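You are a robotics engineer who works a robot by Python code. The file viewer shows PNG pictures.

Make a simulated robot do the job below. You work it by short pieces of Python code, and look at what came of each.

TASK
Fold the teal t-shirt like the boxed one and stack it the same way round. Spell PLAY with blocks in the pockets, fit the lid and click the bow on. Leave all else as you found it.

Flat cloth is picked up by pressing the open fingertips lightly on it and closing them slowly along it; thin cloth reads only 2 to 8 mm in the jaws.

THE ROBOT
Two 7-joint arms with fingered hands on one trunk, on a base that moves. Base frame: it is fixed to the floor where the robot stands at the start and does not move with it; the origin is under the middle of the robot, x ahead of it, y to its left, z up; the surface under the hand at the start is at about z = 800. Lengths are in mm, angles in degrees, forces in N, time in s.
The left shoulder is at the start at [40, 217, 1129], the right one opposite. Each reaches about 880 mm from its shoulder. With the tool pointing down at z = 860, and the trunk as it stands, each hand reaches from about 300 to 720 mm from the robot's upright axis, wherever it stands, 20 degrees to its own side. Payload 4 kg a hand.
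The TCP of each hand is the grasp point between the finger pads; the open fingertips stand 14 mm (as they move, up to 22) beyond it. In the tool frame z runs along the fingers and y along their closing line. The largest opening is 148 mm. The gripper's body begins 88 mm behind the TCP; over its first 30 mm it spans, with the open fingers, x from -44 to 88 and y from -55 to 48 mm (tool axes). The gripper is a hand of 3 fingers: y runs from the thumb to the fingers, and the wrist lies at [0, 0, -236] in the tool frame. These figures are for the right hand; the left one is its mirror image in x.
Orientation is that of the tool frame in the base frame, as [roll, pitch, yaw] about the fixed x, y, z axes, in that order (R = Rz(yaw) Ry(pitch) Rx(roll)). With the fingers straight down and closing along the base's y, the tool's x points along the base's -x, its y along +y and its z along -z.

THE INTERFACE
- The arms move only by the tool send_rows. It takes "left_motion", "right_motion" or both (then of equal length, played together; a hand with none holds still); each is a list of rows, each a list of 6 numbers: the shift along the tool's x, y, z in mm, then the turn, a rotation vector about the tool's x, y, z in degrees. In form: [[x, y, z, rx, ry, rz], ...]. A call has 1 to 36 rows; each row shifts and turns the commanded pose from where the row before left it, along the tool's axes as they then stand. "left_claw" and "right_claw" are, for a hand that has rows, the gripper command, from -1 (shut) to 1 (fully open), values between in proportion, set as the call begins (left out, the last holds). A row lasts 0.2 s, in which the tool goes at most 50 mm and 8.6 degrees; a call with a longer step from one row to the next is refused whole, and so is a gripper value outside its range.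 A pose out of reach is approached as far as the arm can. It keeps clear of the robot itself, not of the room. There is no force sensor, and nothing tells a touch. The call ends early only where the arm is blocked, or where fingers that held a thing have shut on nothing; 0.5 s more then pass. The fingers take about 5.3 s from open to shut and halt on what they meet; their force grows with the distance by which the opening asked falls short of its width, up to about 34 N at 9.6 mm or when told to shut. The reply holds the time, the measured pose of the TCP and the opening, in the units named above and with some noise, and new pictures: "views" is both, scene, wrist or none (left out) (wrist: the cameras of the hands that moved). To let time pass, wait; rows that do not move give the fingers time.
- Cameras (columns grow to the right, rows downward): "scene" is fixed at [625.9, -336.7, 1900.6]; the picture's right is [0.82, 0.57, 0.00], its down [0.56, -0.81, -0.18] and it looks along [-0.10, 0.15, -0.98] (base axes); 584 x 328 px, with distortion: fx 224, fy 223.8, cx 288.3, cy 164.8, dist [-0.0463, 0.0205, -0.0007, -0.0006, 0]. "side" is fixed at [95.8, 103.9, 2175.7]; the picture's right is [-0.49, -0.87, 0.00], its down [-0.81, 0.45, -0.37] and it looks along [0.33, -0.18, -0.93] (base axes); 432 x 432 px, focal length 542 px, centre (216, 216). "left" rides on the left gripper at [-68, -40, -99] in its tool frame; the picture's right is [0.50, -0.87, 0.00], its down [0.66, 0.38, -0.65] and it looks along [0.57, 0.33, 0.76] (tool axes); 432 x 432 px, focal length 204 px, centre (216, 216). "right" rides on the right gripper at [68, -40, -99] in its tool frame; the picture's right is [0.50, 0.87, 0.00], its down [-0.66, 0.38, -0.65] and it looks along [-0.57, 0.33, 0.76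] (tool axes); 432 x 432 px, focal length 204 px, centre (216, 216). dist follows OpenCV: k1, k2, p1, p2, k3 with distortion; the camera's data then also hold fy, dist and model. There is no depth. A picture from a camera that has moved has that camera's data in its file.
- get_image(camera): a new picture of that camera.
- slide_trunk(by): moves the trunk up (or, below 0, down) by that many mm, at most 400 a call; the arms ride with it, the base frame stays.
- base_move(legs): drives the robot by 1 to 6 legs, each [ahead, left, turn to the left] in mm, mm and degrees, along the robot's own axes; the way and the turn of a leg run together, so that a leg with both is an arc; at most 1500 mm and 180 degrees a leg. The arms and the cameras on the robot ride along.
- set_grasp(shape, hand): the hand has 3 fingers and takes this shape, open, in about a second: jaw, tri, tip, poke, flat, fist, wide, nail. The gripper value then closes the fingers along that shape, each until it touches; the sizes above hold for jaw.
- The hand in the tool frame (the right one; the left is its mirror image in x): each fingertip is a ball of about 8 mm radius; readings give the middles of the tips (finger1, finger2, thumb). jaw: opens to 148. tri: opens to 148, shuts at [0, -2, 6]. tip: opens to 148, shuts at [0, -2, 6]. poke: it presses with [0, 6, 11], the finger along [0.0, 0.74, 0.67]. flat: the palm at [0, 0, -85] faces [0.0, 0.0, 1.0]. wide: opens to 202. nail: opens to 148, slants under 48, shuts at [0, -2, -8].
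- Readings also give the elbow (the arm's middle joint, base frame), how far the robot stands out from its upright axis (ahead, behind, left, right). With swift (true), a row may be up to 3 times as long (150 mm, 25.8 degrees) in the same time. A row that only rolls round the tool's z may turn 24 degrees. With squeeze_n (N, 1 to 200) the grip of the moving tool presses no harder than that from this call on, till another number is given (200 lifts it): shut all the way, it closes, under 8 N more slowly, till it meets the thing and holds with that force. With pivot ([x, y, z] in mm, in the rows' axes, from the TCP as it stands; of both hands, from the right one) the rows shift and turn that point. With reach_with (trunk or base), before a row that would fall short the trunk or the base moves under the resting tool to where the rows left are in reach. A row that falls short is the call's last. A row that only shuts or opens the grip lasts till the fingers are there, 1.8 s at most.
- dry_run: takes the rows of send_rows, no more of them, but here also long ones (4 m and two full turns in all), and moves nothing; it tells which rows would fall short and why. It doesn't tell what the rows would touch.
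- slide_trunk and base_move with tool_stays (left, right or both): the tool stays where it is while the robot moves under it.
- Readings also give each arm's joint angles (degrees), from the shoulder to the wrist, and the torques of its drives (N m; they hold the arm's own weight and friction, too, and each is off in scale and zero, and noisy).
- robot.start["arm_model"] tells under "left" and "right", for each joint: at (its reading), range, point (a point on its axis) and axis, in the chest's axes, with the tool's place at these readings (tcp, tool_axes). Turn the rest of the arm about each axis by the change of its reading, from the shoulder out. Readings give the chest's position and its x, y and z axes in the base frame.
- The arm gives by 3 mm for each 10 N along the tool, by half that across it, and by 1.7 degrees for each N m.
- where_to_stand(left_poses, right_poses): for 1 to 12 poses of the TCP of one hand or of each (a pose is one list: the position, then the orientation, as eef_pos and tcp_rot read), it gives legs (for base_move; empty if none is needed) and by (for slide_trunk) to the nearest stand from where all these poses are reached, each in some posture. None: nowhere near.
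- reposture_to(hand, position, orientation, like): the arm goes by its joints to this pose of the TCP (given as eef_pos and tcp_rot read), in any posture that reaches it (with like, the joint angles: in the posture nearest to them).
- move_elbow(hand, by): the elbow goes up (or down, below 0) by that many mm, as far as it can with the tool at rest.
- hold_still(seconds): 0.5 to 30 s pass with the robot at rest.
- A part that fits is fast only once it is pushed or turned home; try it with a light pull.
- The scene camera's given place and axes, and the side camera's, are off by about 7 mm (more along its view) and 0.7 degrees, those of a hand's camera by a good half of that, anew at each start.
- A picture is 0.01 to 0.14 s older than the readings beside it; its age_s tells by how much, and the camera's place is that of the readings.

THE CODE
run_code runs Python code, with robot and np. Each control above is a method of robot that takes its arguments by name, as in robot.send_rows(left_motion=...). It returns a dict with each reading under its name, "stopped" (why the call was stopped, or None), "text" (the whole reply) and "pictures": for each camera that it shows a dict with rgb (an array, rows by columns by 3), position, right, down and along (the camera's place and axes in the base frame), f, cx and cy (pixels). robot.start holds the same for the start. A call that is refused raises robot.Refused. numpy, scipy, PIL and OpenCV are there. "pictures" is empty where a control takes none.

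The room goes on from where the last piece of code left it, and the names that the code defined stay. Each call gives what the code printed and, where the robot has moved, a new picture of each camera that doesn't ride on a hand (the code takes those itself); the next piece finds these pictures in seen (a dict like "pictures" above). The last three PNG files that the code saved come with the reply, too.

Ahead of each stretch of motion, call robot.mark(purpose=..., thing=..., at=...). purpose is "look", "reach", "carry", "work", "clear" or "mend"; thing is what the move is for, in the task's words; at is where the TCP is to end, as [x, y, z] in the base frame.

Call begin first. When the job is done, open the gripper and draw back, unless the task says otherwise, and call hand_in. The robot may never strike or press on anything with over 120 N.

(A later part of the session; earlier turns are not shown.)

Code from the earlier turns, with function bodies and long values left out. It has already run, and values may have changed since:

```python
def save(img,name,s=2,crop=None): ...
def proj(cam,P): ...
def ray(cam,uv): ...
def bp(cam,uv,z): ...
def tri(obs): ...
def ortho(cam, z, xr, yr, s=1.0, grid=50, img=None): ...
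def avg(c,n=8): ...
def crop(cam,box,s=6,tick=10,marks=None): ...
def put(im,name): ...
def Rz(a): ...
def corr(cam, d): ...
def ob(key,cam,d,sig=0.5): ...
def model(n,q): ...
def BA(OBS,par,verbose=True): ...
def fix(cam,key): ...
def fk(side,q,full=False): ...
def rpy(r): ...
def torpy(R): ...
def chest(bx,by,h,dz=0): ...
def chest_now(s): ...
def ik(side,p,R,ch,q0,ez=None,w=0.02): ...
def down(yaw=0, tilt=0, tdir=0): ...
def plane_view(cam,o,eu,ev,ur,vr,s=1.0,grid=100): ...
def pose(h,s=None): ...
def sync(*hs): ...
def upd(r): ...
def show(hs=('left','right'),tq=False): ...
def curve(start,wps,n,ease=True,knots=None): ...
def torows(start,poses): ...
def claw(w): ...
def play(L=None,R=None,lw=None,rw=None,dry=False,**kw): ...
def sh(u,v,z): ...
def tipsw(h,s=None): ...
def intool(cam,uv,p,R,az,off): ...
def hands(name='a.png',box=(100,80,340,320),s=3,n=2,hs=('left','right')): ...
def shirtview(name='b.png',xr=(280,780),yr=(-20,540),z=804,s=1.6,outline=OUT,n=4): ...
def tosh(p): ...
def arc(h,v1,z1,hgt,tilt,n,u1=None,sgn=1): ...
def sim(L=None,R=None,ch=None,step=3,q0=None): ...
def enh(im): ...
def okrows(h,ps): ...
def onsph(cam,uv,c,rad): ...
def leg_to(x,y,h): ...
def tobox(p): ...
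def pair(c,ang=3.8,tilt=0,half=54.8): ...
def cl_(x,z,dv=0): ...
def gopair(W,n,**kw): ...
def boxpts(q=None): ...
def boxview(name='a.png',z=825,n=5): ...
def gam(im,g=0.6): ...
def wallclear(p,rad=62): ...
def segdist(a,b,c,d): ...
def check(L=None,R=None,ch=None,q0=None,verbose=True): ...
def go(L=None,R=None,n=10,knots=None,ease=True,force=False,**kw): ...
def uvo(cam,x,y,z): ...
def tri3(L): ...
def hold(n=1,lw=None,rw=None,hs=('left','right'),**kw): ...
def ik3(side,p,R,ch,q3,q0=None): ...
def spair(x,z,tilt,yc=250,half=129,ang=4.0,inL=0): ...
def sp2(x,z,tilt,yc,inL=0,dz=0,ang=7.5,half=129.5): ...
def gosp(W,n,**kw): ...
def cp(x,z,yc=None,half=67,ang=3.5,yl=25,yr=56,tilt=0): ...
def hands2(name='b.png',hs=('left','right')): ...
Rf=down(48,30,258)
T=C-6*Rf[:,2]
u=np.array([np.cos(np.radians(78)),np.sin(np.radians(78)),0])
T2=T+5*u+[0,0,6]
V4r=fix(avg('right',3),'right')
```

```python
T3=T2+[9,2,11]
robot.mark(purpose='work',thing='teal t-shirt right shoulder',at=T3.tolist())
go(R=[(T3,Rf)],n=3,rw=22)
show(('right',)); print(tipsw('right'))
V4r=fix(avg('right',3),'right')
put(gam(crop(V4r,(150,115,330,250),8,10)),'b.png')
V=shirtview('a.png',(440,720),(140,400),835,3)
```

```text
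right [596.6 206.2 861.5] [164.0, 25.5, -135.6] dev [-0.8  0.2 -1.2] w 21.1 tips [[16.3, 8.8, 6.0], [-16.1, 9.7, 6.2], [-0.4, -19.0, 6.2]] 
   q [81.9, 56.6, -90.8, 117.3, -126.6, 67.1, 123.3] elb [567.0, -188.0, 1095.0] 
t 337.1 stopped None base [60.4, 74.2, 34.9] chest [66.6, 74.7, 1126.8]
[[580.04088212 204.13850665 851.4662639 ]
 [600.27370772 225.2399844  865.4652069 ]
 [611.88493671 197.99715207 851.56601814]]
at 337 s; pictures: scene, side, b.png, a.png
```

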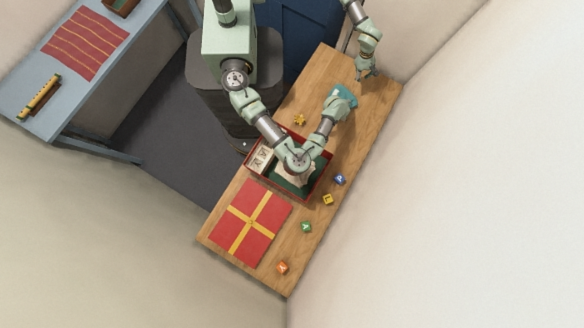

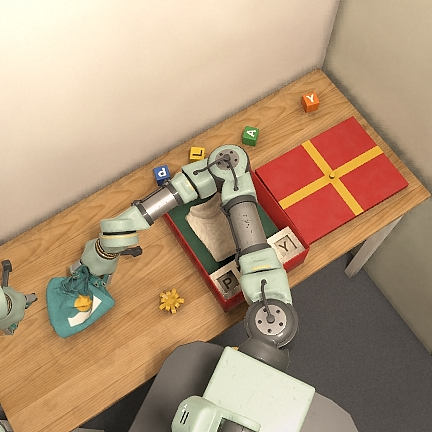

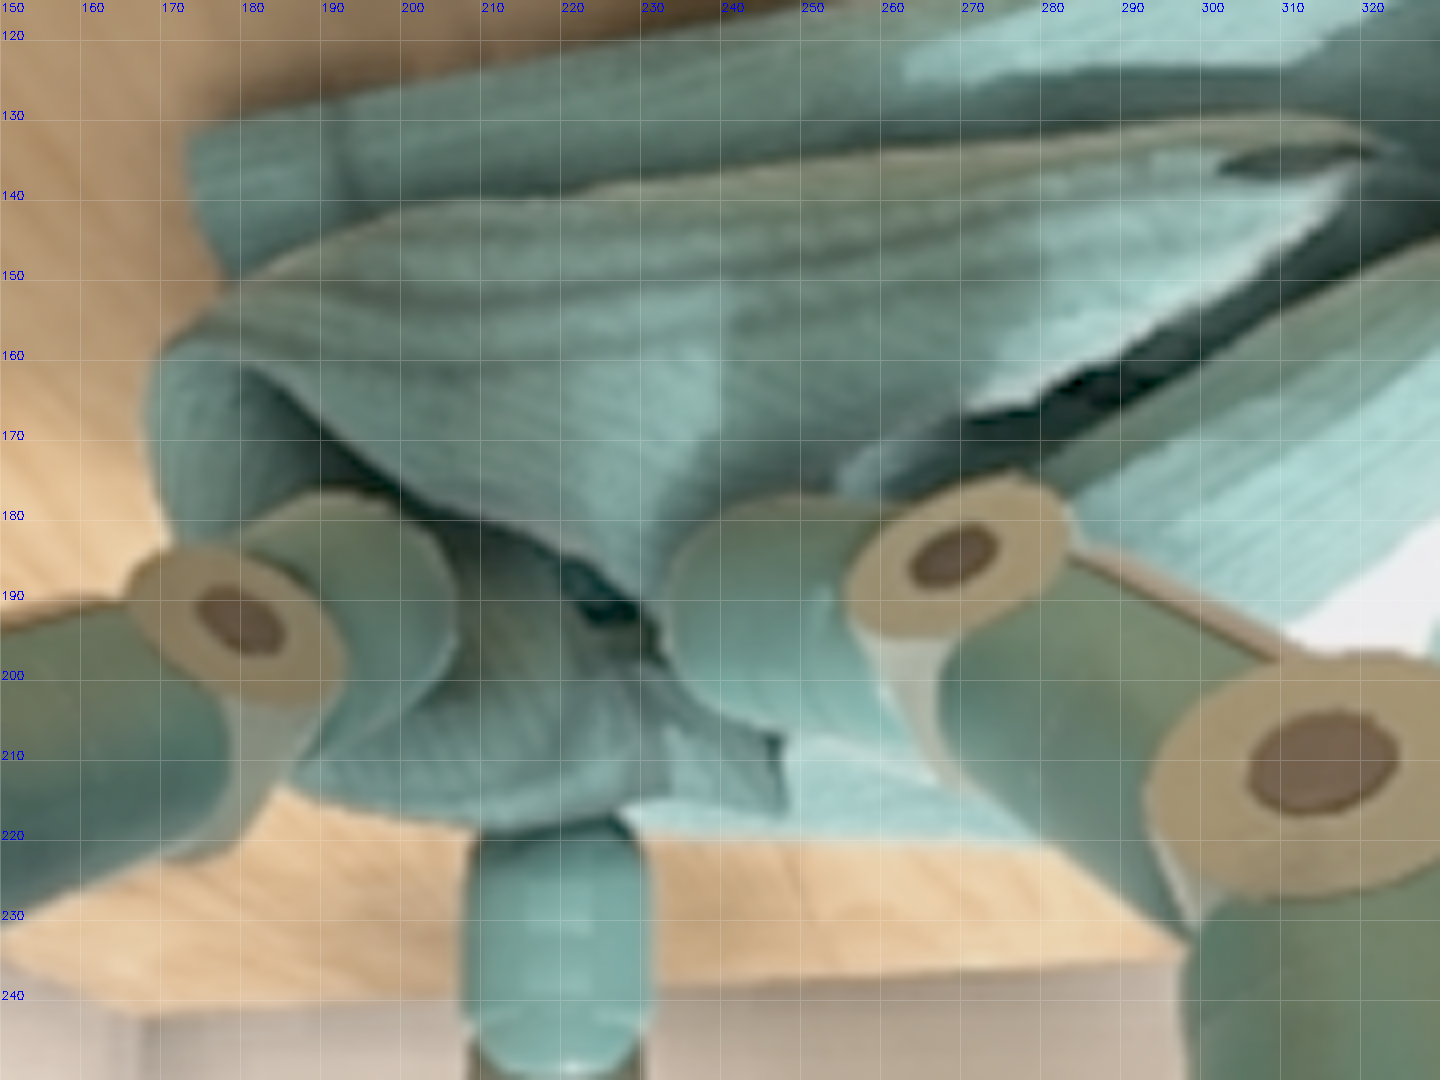

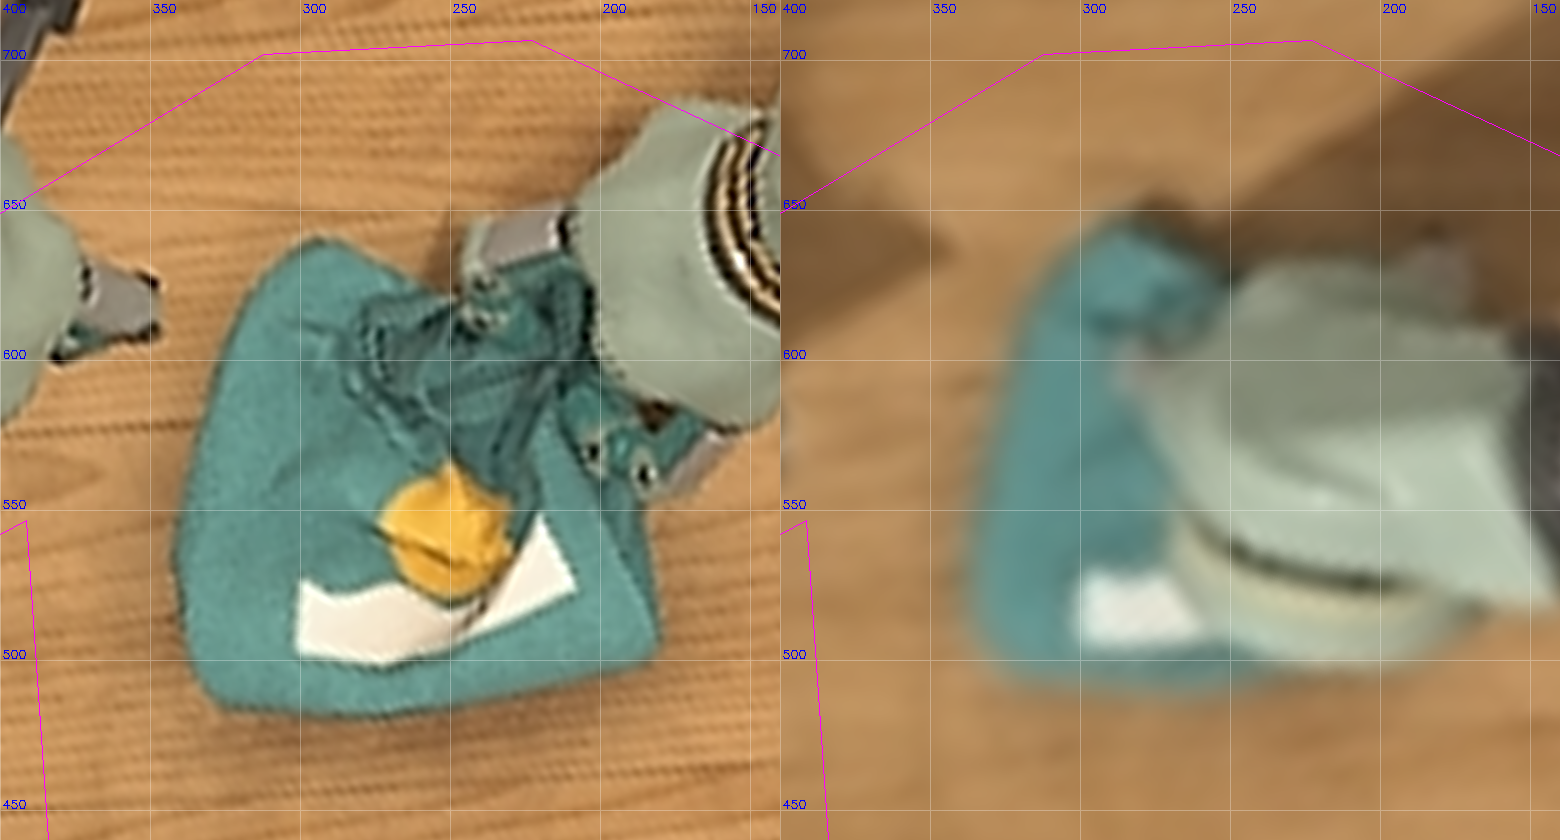

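```python
robot.mark(purpose='mend',thing='teal t-shirt chest',at=T3.tolist())
hold(1,rw=38,hs=('right',))
hold(2,rw=38,hs=('right',))
show(('right',)); print(tipsw('right'))
V4r=fix(avg('right',3),'right')
put(gam(crop(V4r,(150,115,330,250),8,10)),'b.png')
V=shirtview('a.png',(440,720),(140,400),835,3)
```

```text
right [596.7 206.4 862.2] [164.0, 25.6, -135.6] dev [-0.7  0.4 -0.5] w 36.8 tips [[23.1, 12.3, 6.4], [-23.5, 14.6, 5.5], [-0.1, -26.8, 6.2]] 
   q [82.0, 56.5, -90.7, 117.3, -126.6, 67.1, 123.3] elb [567.0, -188.0, 1096.0] 
t 338.4 stopped None base [60.4, 74.2, 34.9] chest [66.6, 74.6, 1126.8]
[[573.16170912 202.36726177 849.72819641]
 [601.35159443 232.72007752 871.21533075]
 [617.71370798 193.31294854 850.20653674]]
at 338 s; pictures: scene, side, b.png, a.png
```

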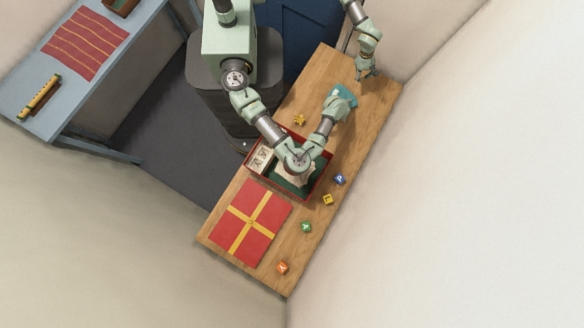

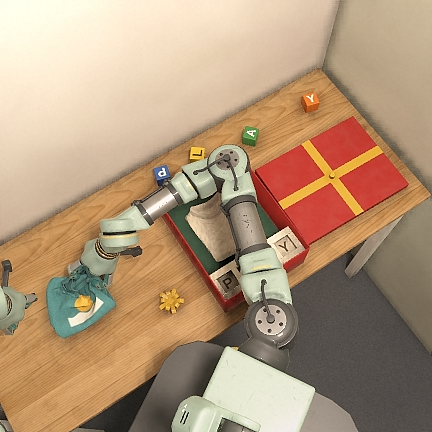

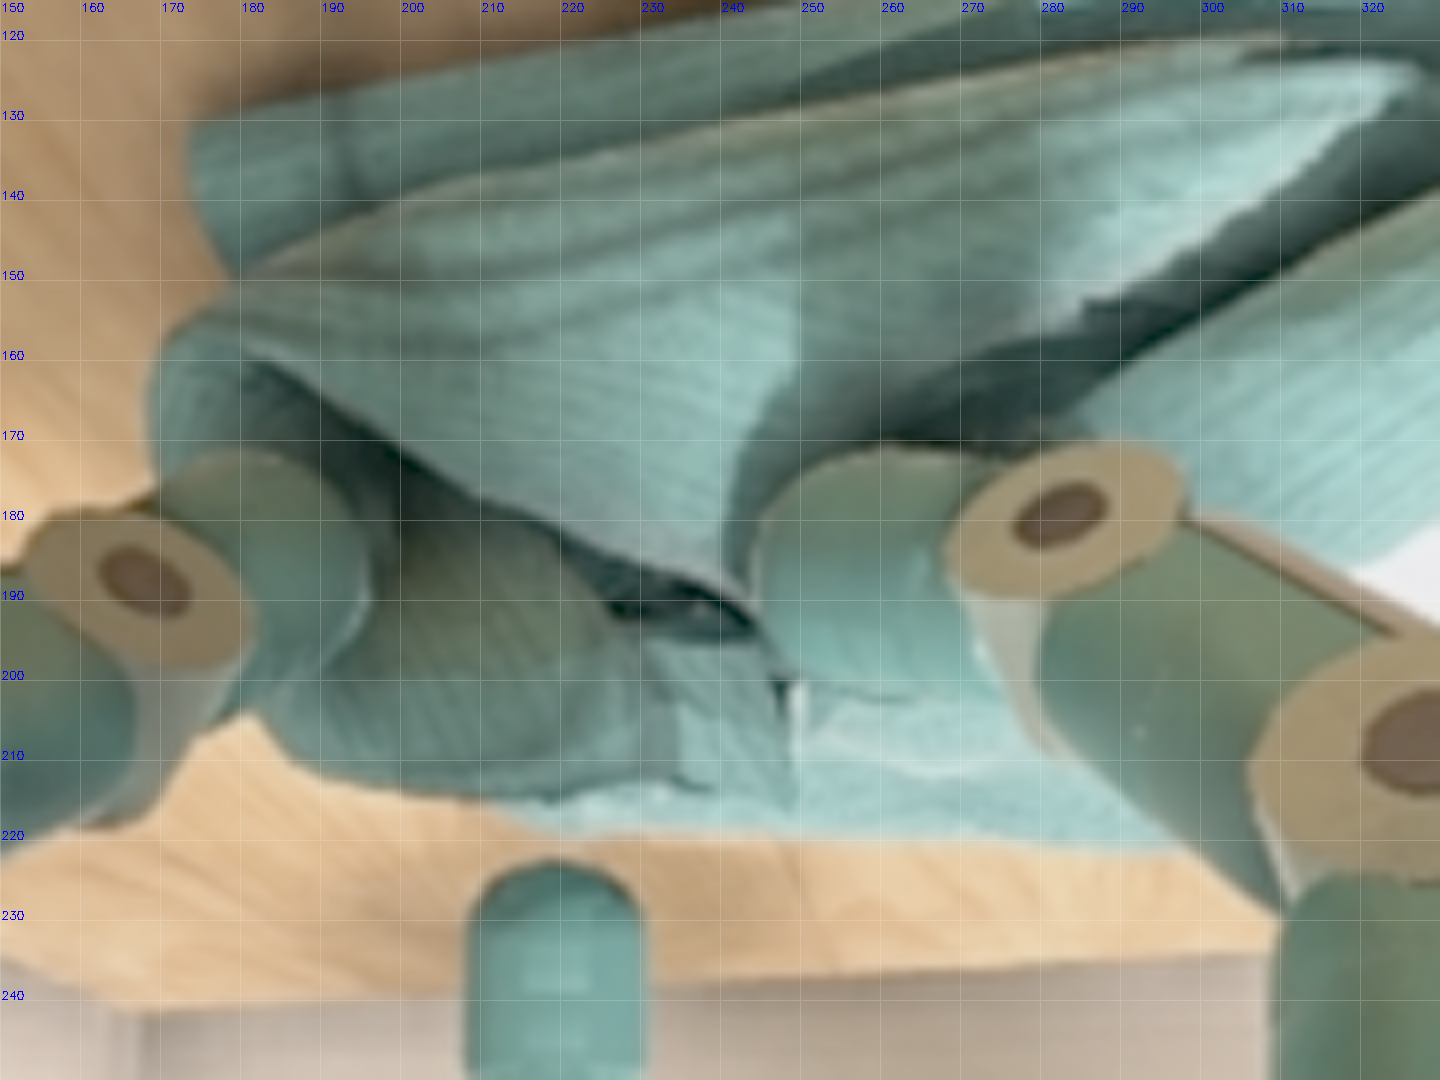

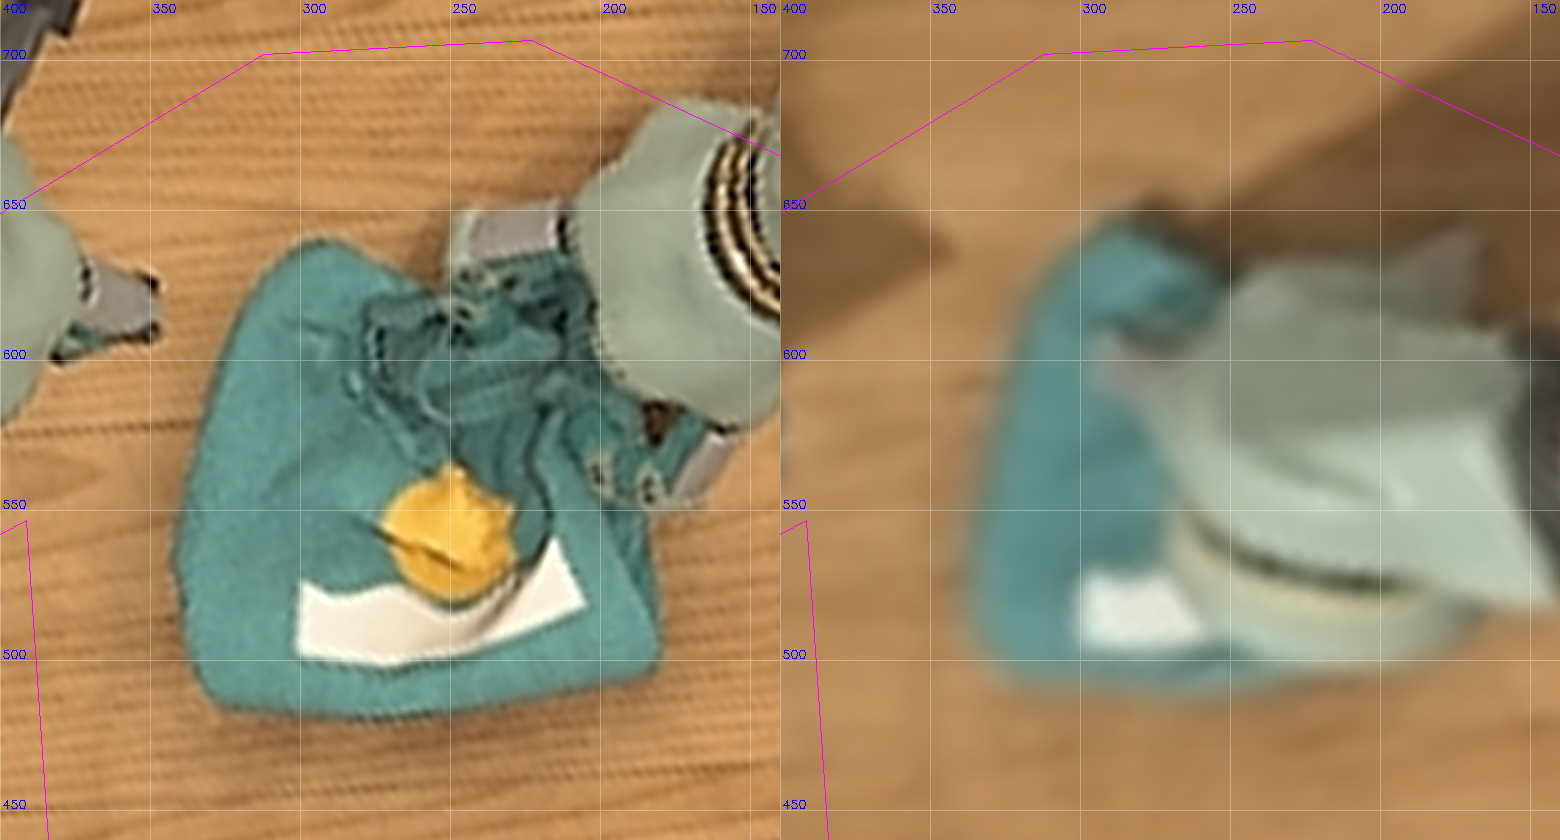

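```python
robot.mark(purpose='work',thing='teal t-shirt collar',at=(T3+[24,18,7]).tolist())
go(R=[(T3+[2,0,9],Rf),(T3+[24,18,7],Rf)],n=6,rw=32)
show(('right',)); print(tipsw('right'))
V4r=fix(avg('right',3),'right')
put(gam(crop(V4r,(150,115,330,250),8,10)),'b.png')
V=shirtview('a.png',(440,720),(140,400),835,3)
```

```text
right [621.4 224.2 868.8] [164.0, 25.5, -135.6] dev [-0.   0.2 -0.9] w 25.1 tips [[16.3, 8.7, 5.1], [-16.8, 9.2, 4.9], [-0.2, -20.4, 4.7]] 
   q [82.8, 53.7, -89.7, 110.6, -122.9, 67.4, 118.3] elb [573.0, -170.0, 1098.0] 
t 340.1 stopped None base [60.4, 74.2, 34.9] chest [66.7, 74.7, 1126.8]
[[604.82407871 221.64029794 859.52224387]
 [625.77012421 242.74772999 874.07007842]
 [637.46201219 214.29585373 859.7330462 ]]
at 340 s; pictures: scene, side, b.png, a.png
```

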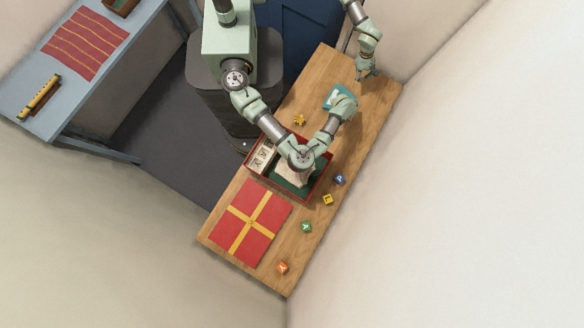

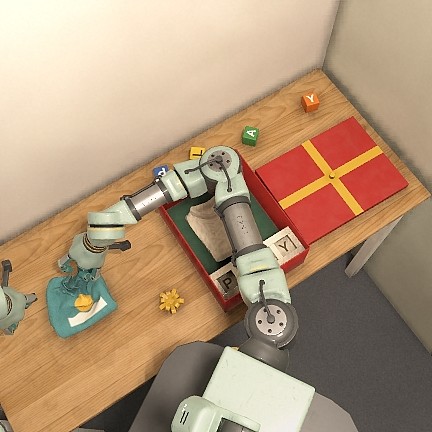

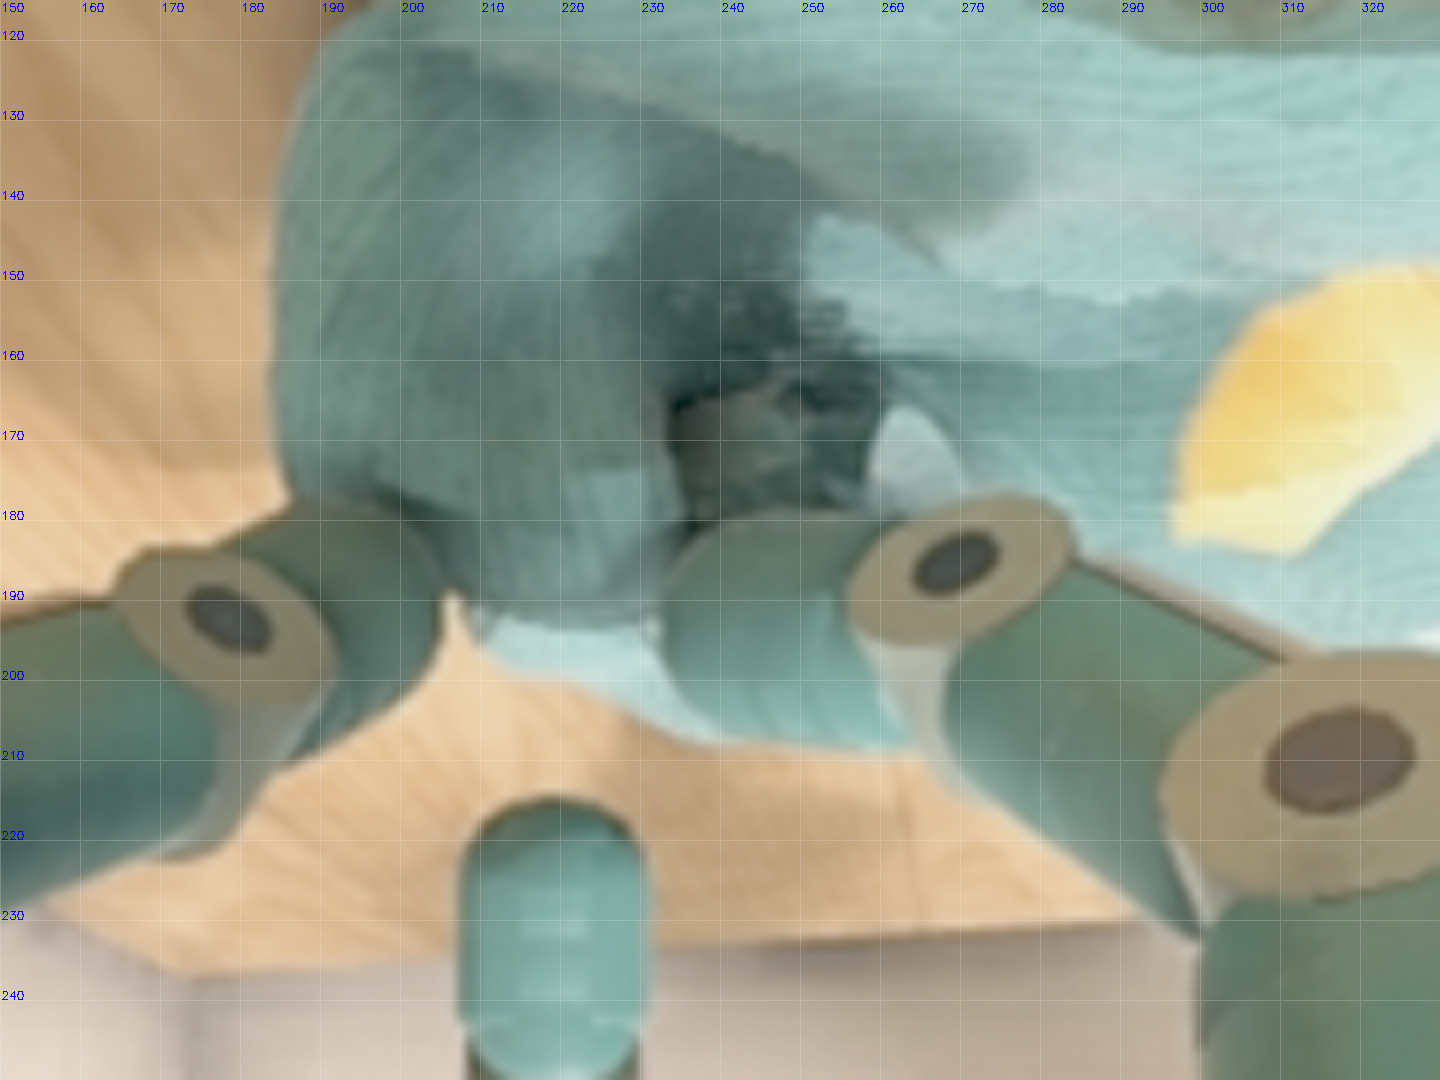

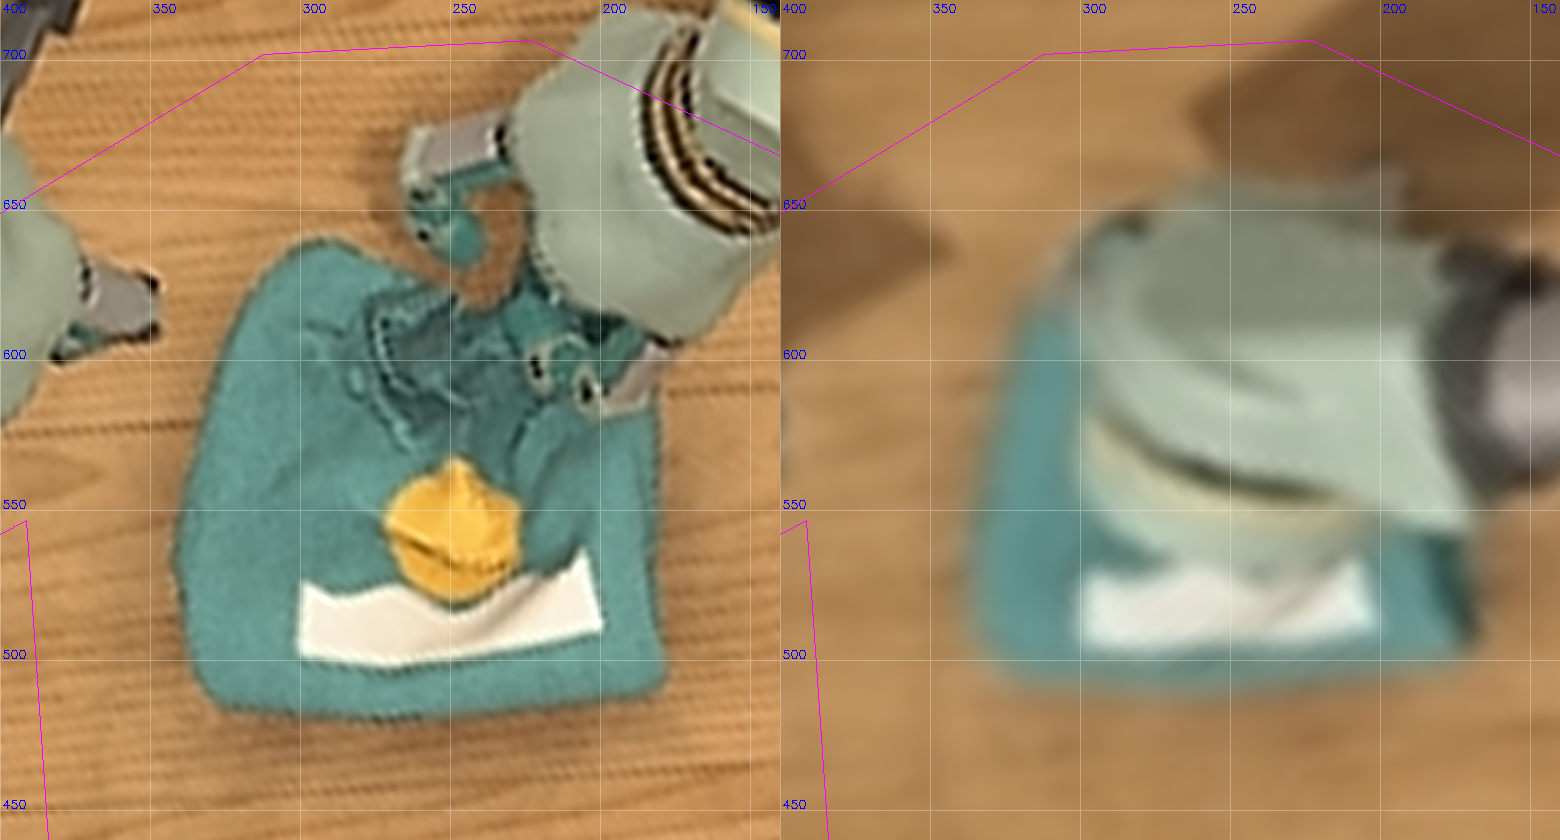

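```python
robot.mark(purpose='work',thing='teal t-shirt collar',at=[668,226,842])
go(R=[((639,230,862),Rf),((656,230,851),Rf),((668,226,842),Rf)],n=8,rw=28)
show(('right',)); print(tipsw('right'))
pl,pr=hands2()
V=shirtview('a.png',(440,720),(140,400),830,3)
```

```text
right [668.  226.4 841.6] [163.9, 25.6, -135.6] dev [ 0.   0.4 -0.4] w 27.9 tips [[18.3, 10.9, 6.3], [-19.2, 10.5, 5.8], [-0.6, -22.2, 5.9]] 
   q [79.6, 51.8, -89.1, 99.0, -117.6, 63.1, 108.5] elb [573.0, -160.0, 1083.0] 
t 342.2 stopped None base [60.4, 74.2, 34.9] chest [66.8, 74.7, 1126.8]
[[648.59454326 224.49970118 830.96011686]
 [673.00893838 247.67607829 847.49652684]
 [685.81570071 216.28324075 831.19509778]]
at 342 s; pictures: scene, side, b.png, a.png
```

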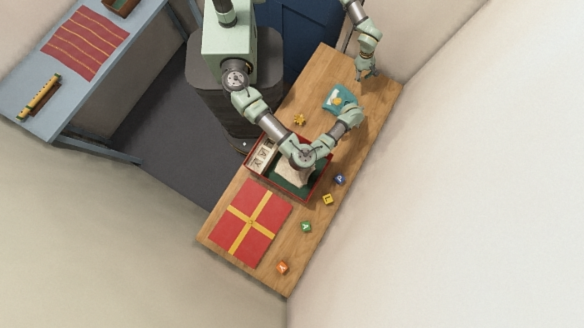

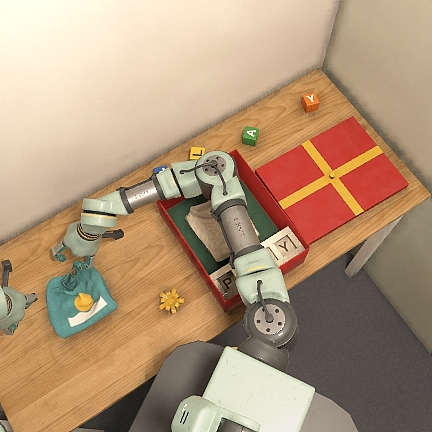

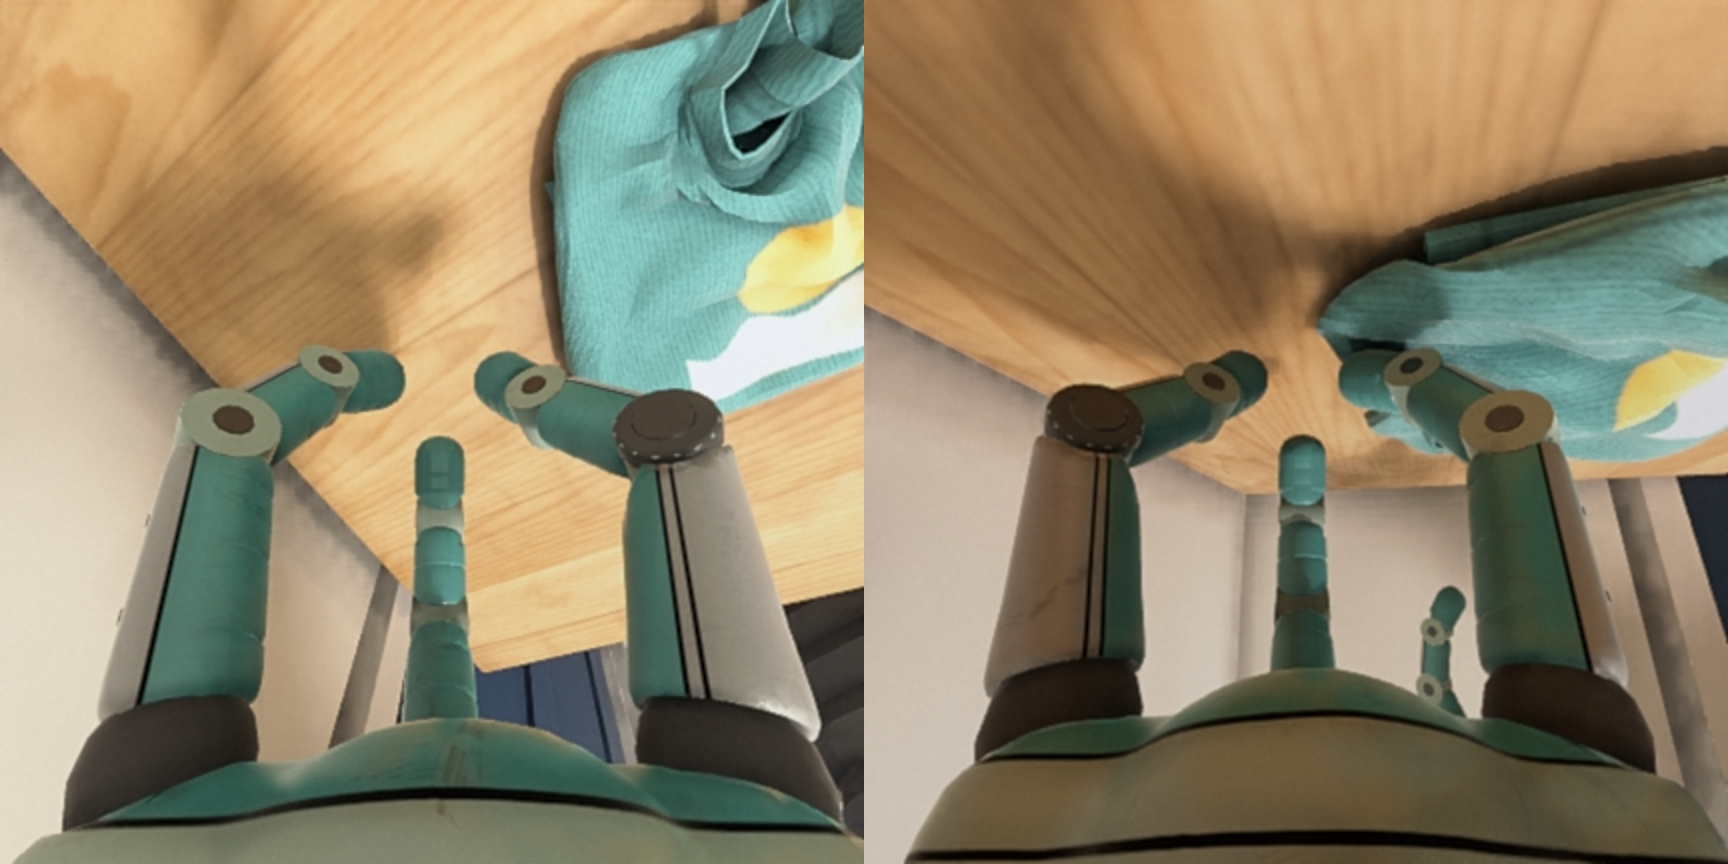

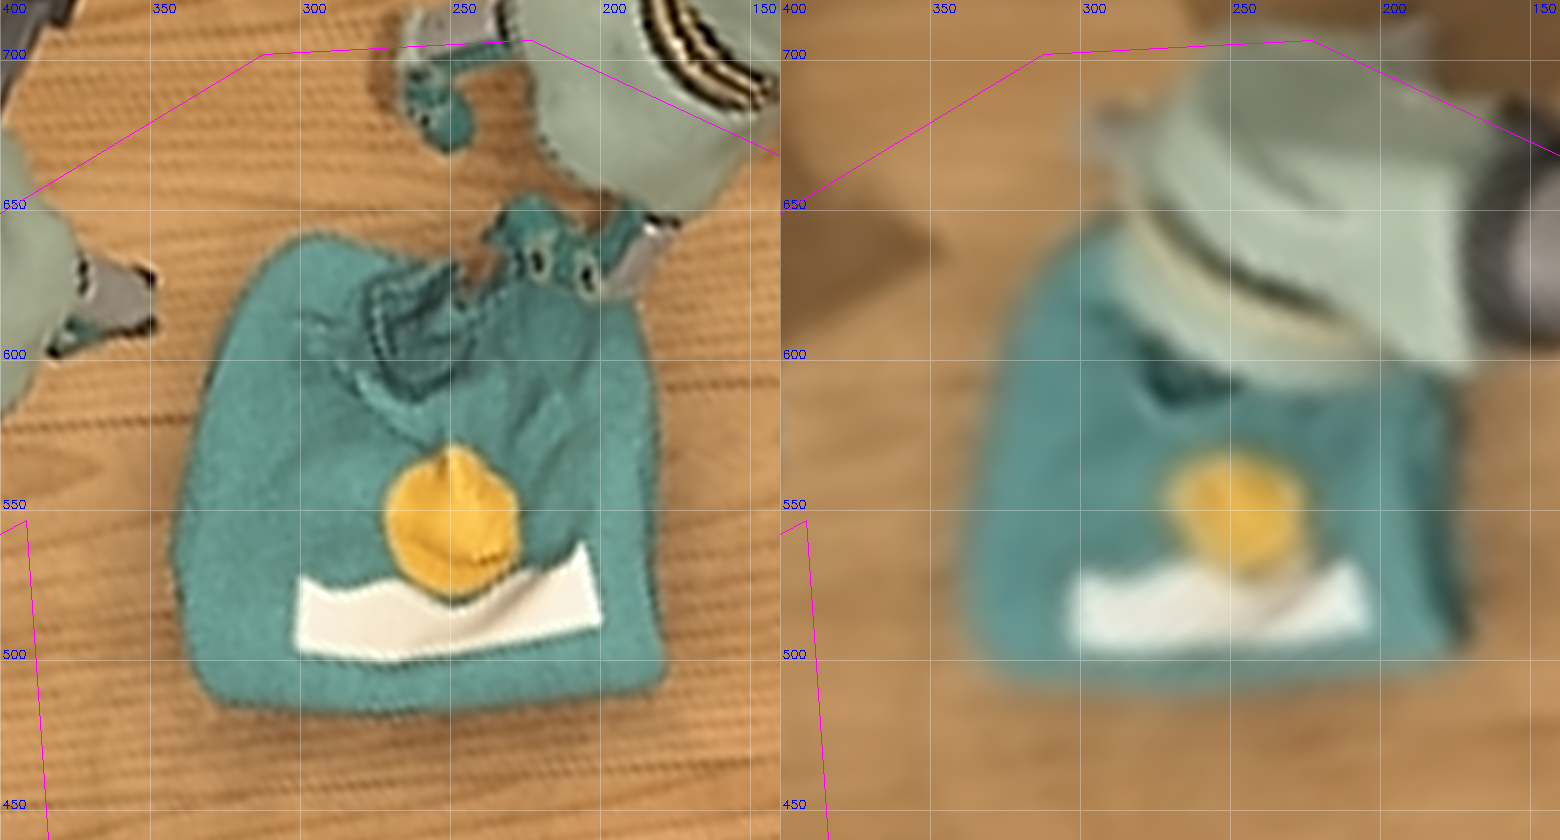

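```python
robot.mark(purpose='clear',thing='teal t-shirt collar',at=[630,150,890])
go(R=[((668,210,841),Rf),((660,190,858),Rf),((630,150,890),down(56,15,270))],n=9,rw=26)
show(('right',))
pl,pr=hands2()
V=shirtview('a.png',(440,720),(140,400),826,3)
```

```text
right [629.4 150.3 889.6] [171.3, 12.7, -124.9] dev [-0.6  0.3 -0.4] w 26.0 tips [[17.8, 11.0, 5.6], [-18.1, 10.0, 6.2], [0.9, -20.7, 5.9]] 
   q [93.1, 56.5, -95.7, 106.4, -112.5, 84.4, 94.1] elb [569.0, -187.0, 1137.0] 
t 344.5 stopped None base [60.4, 74.2, 34.9] chest [66.7, 74.5, 1126.9]
at 344 s; pictures: scene, side, b.png, a.png
```

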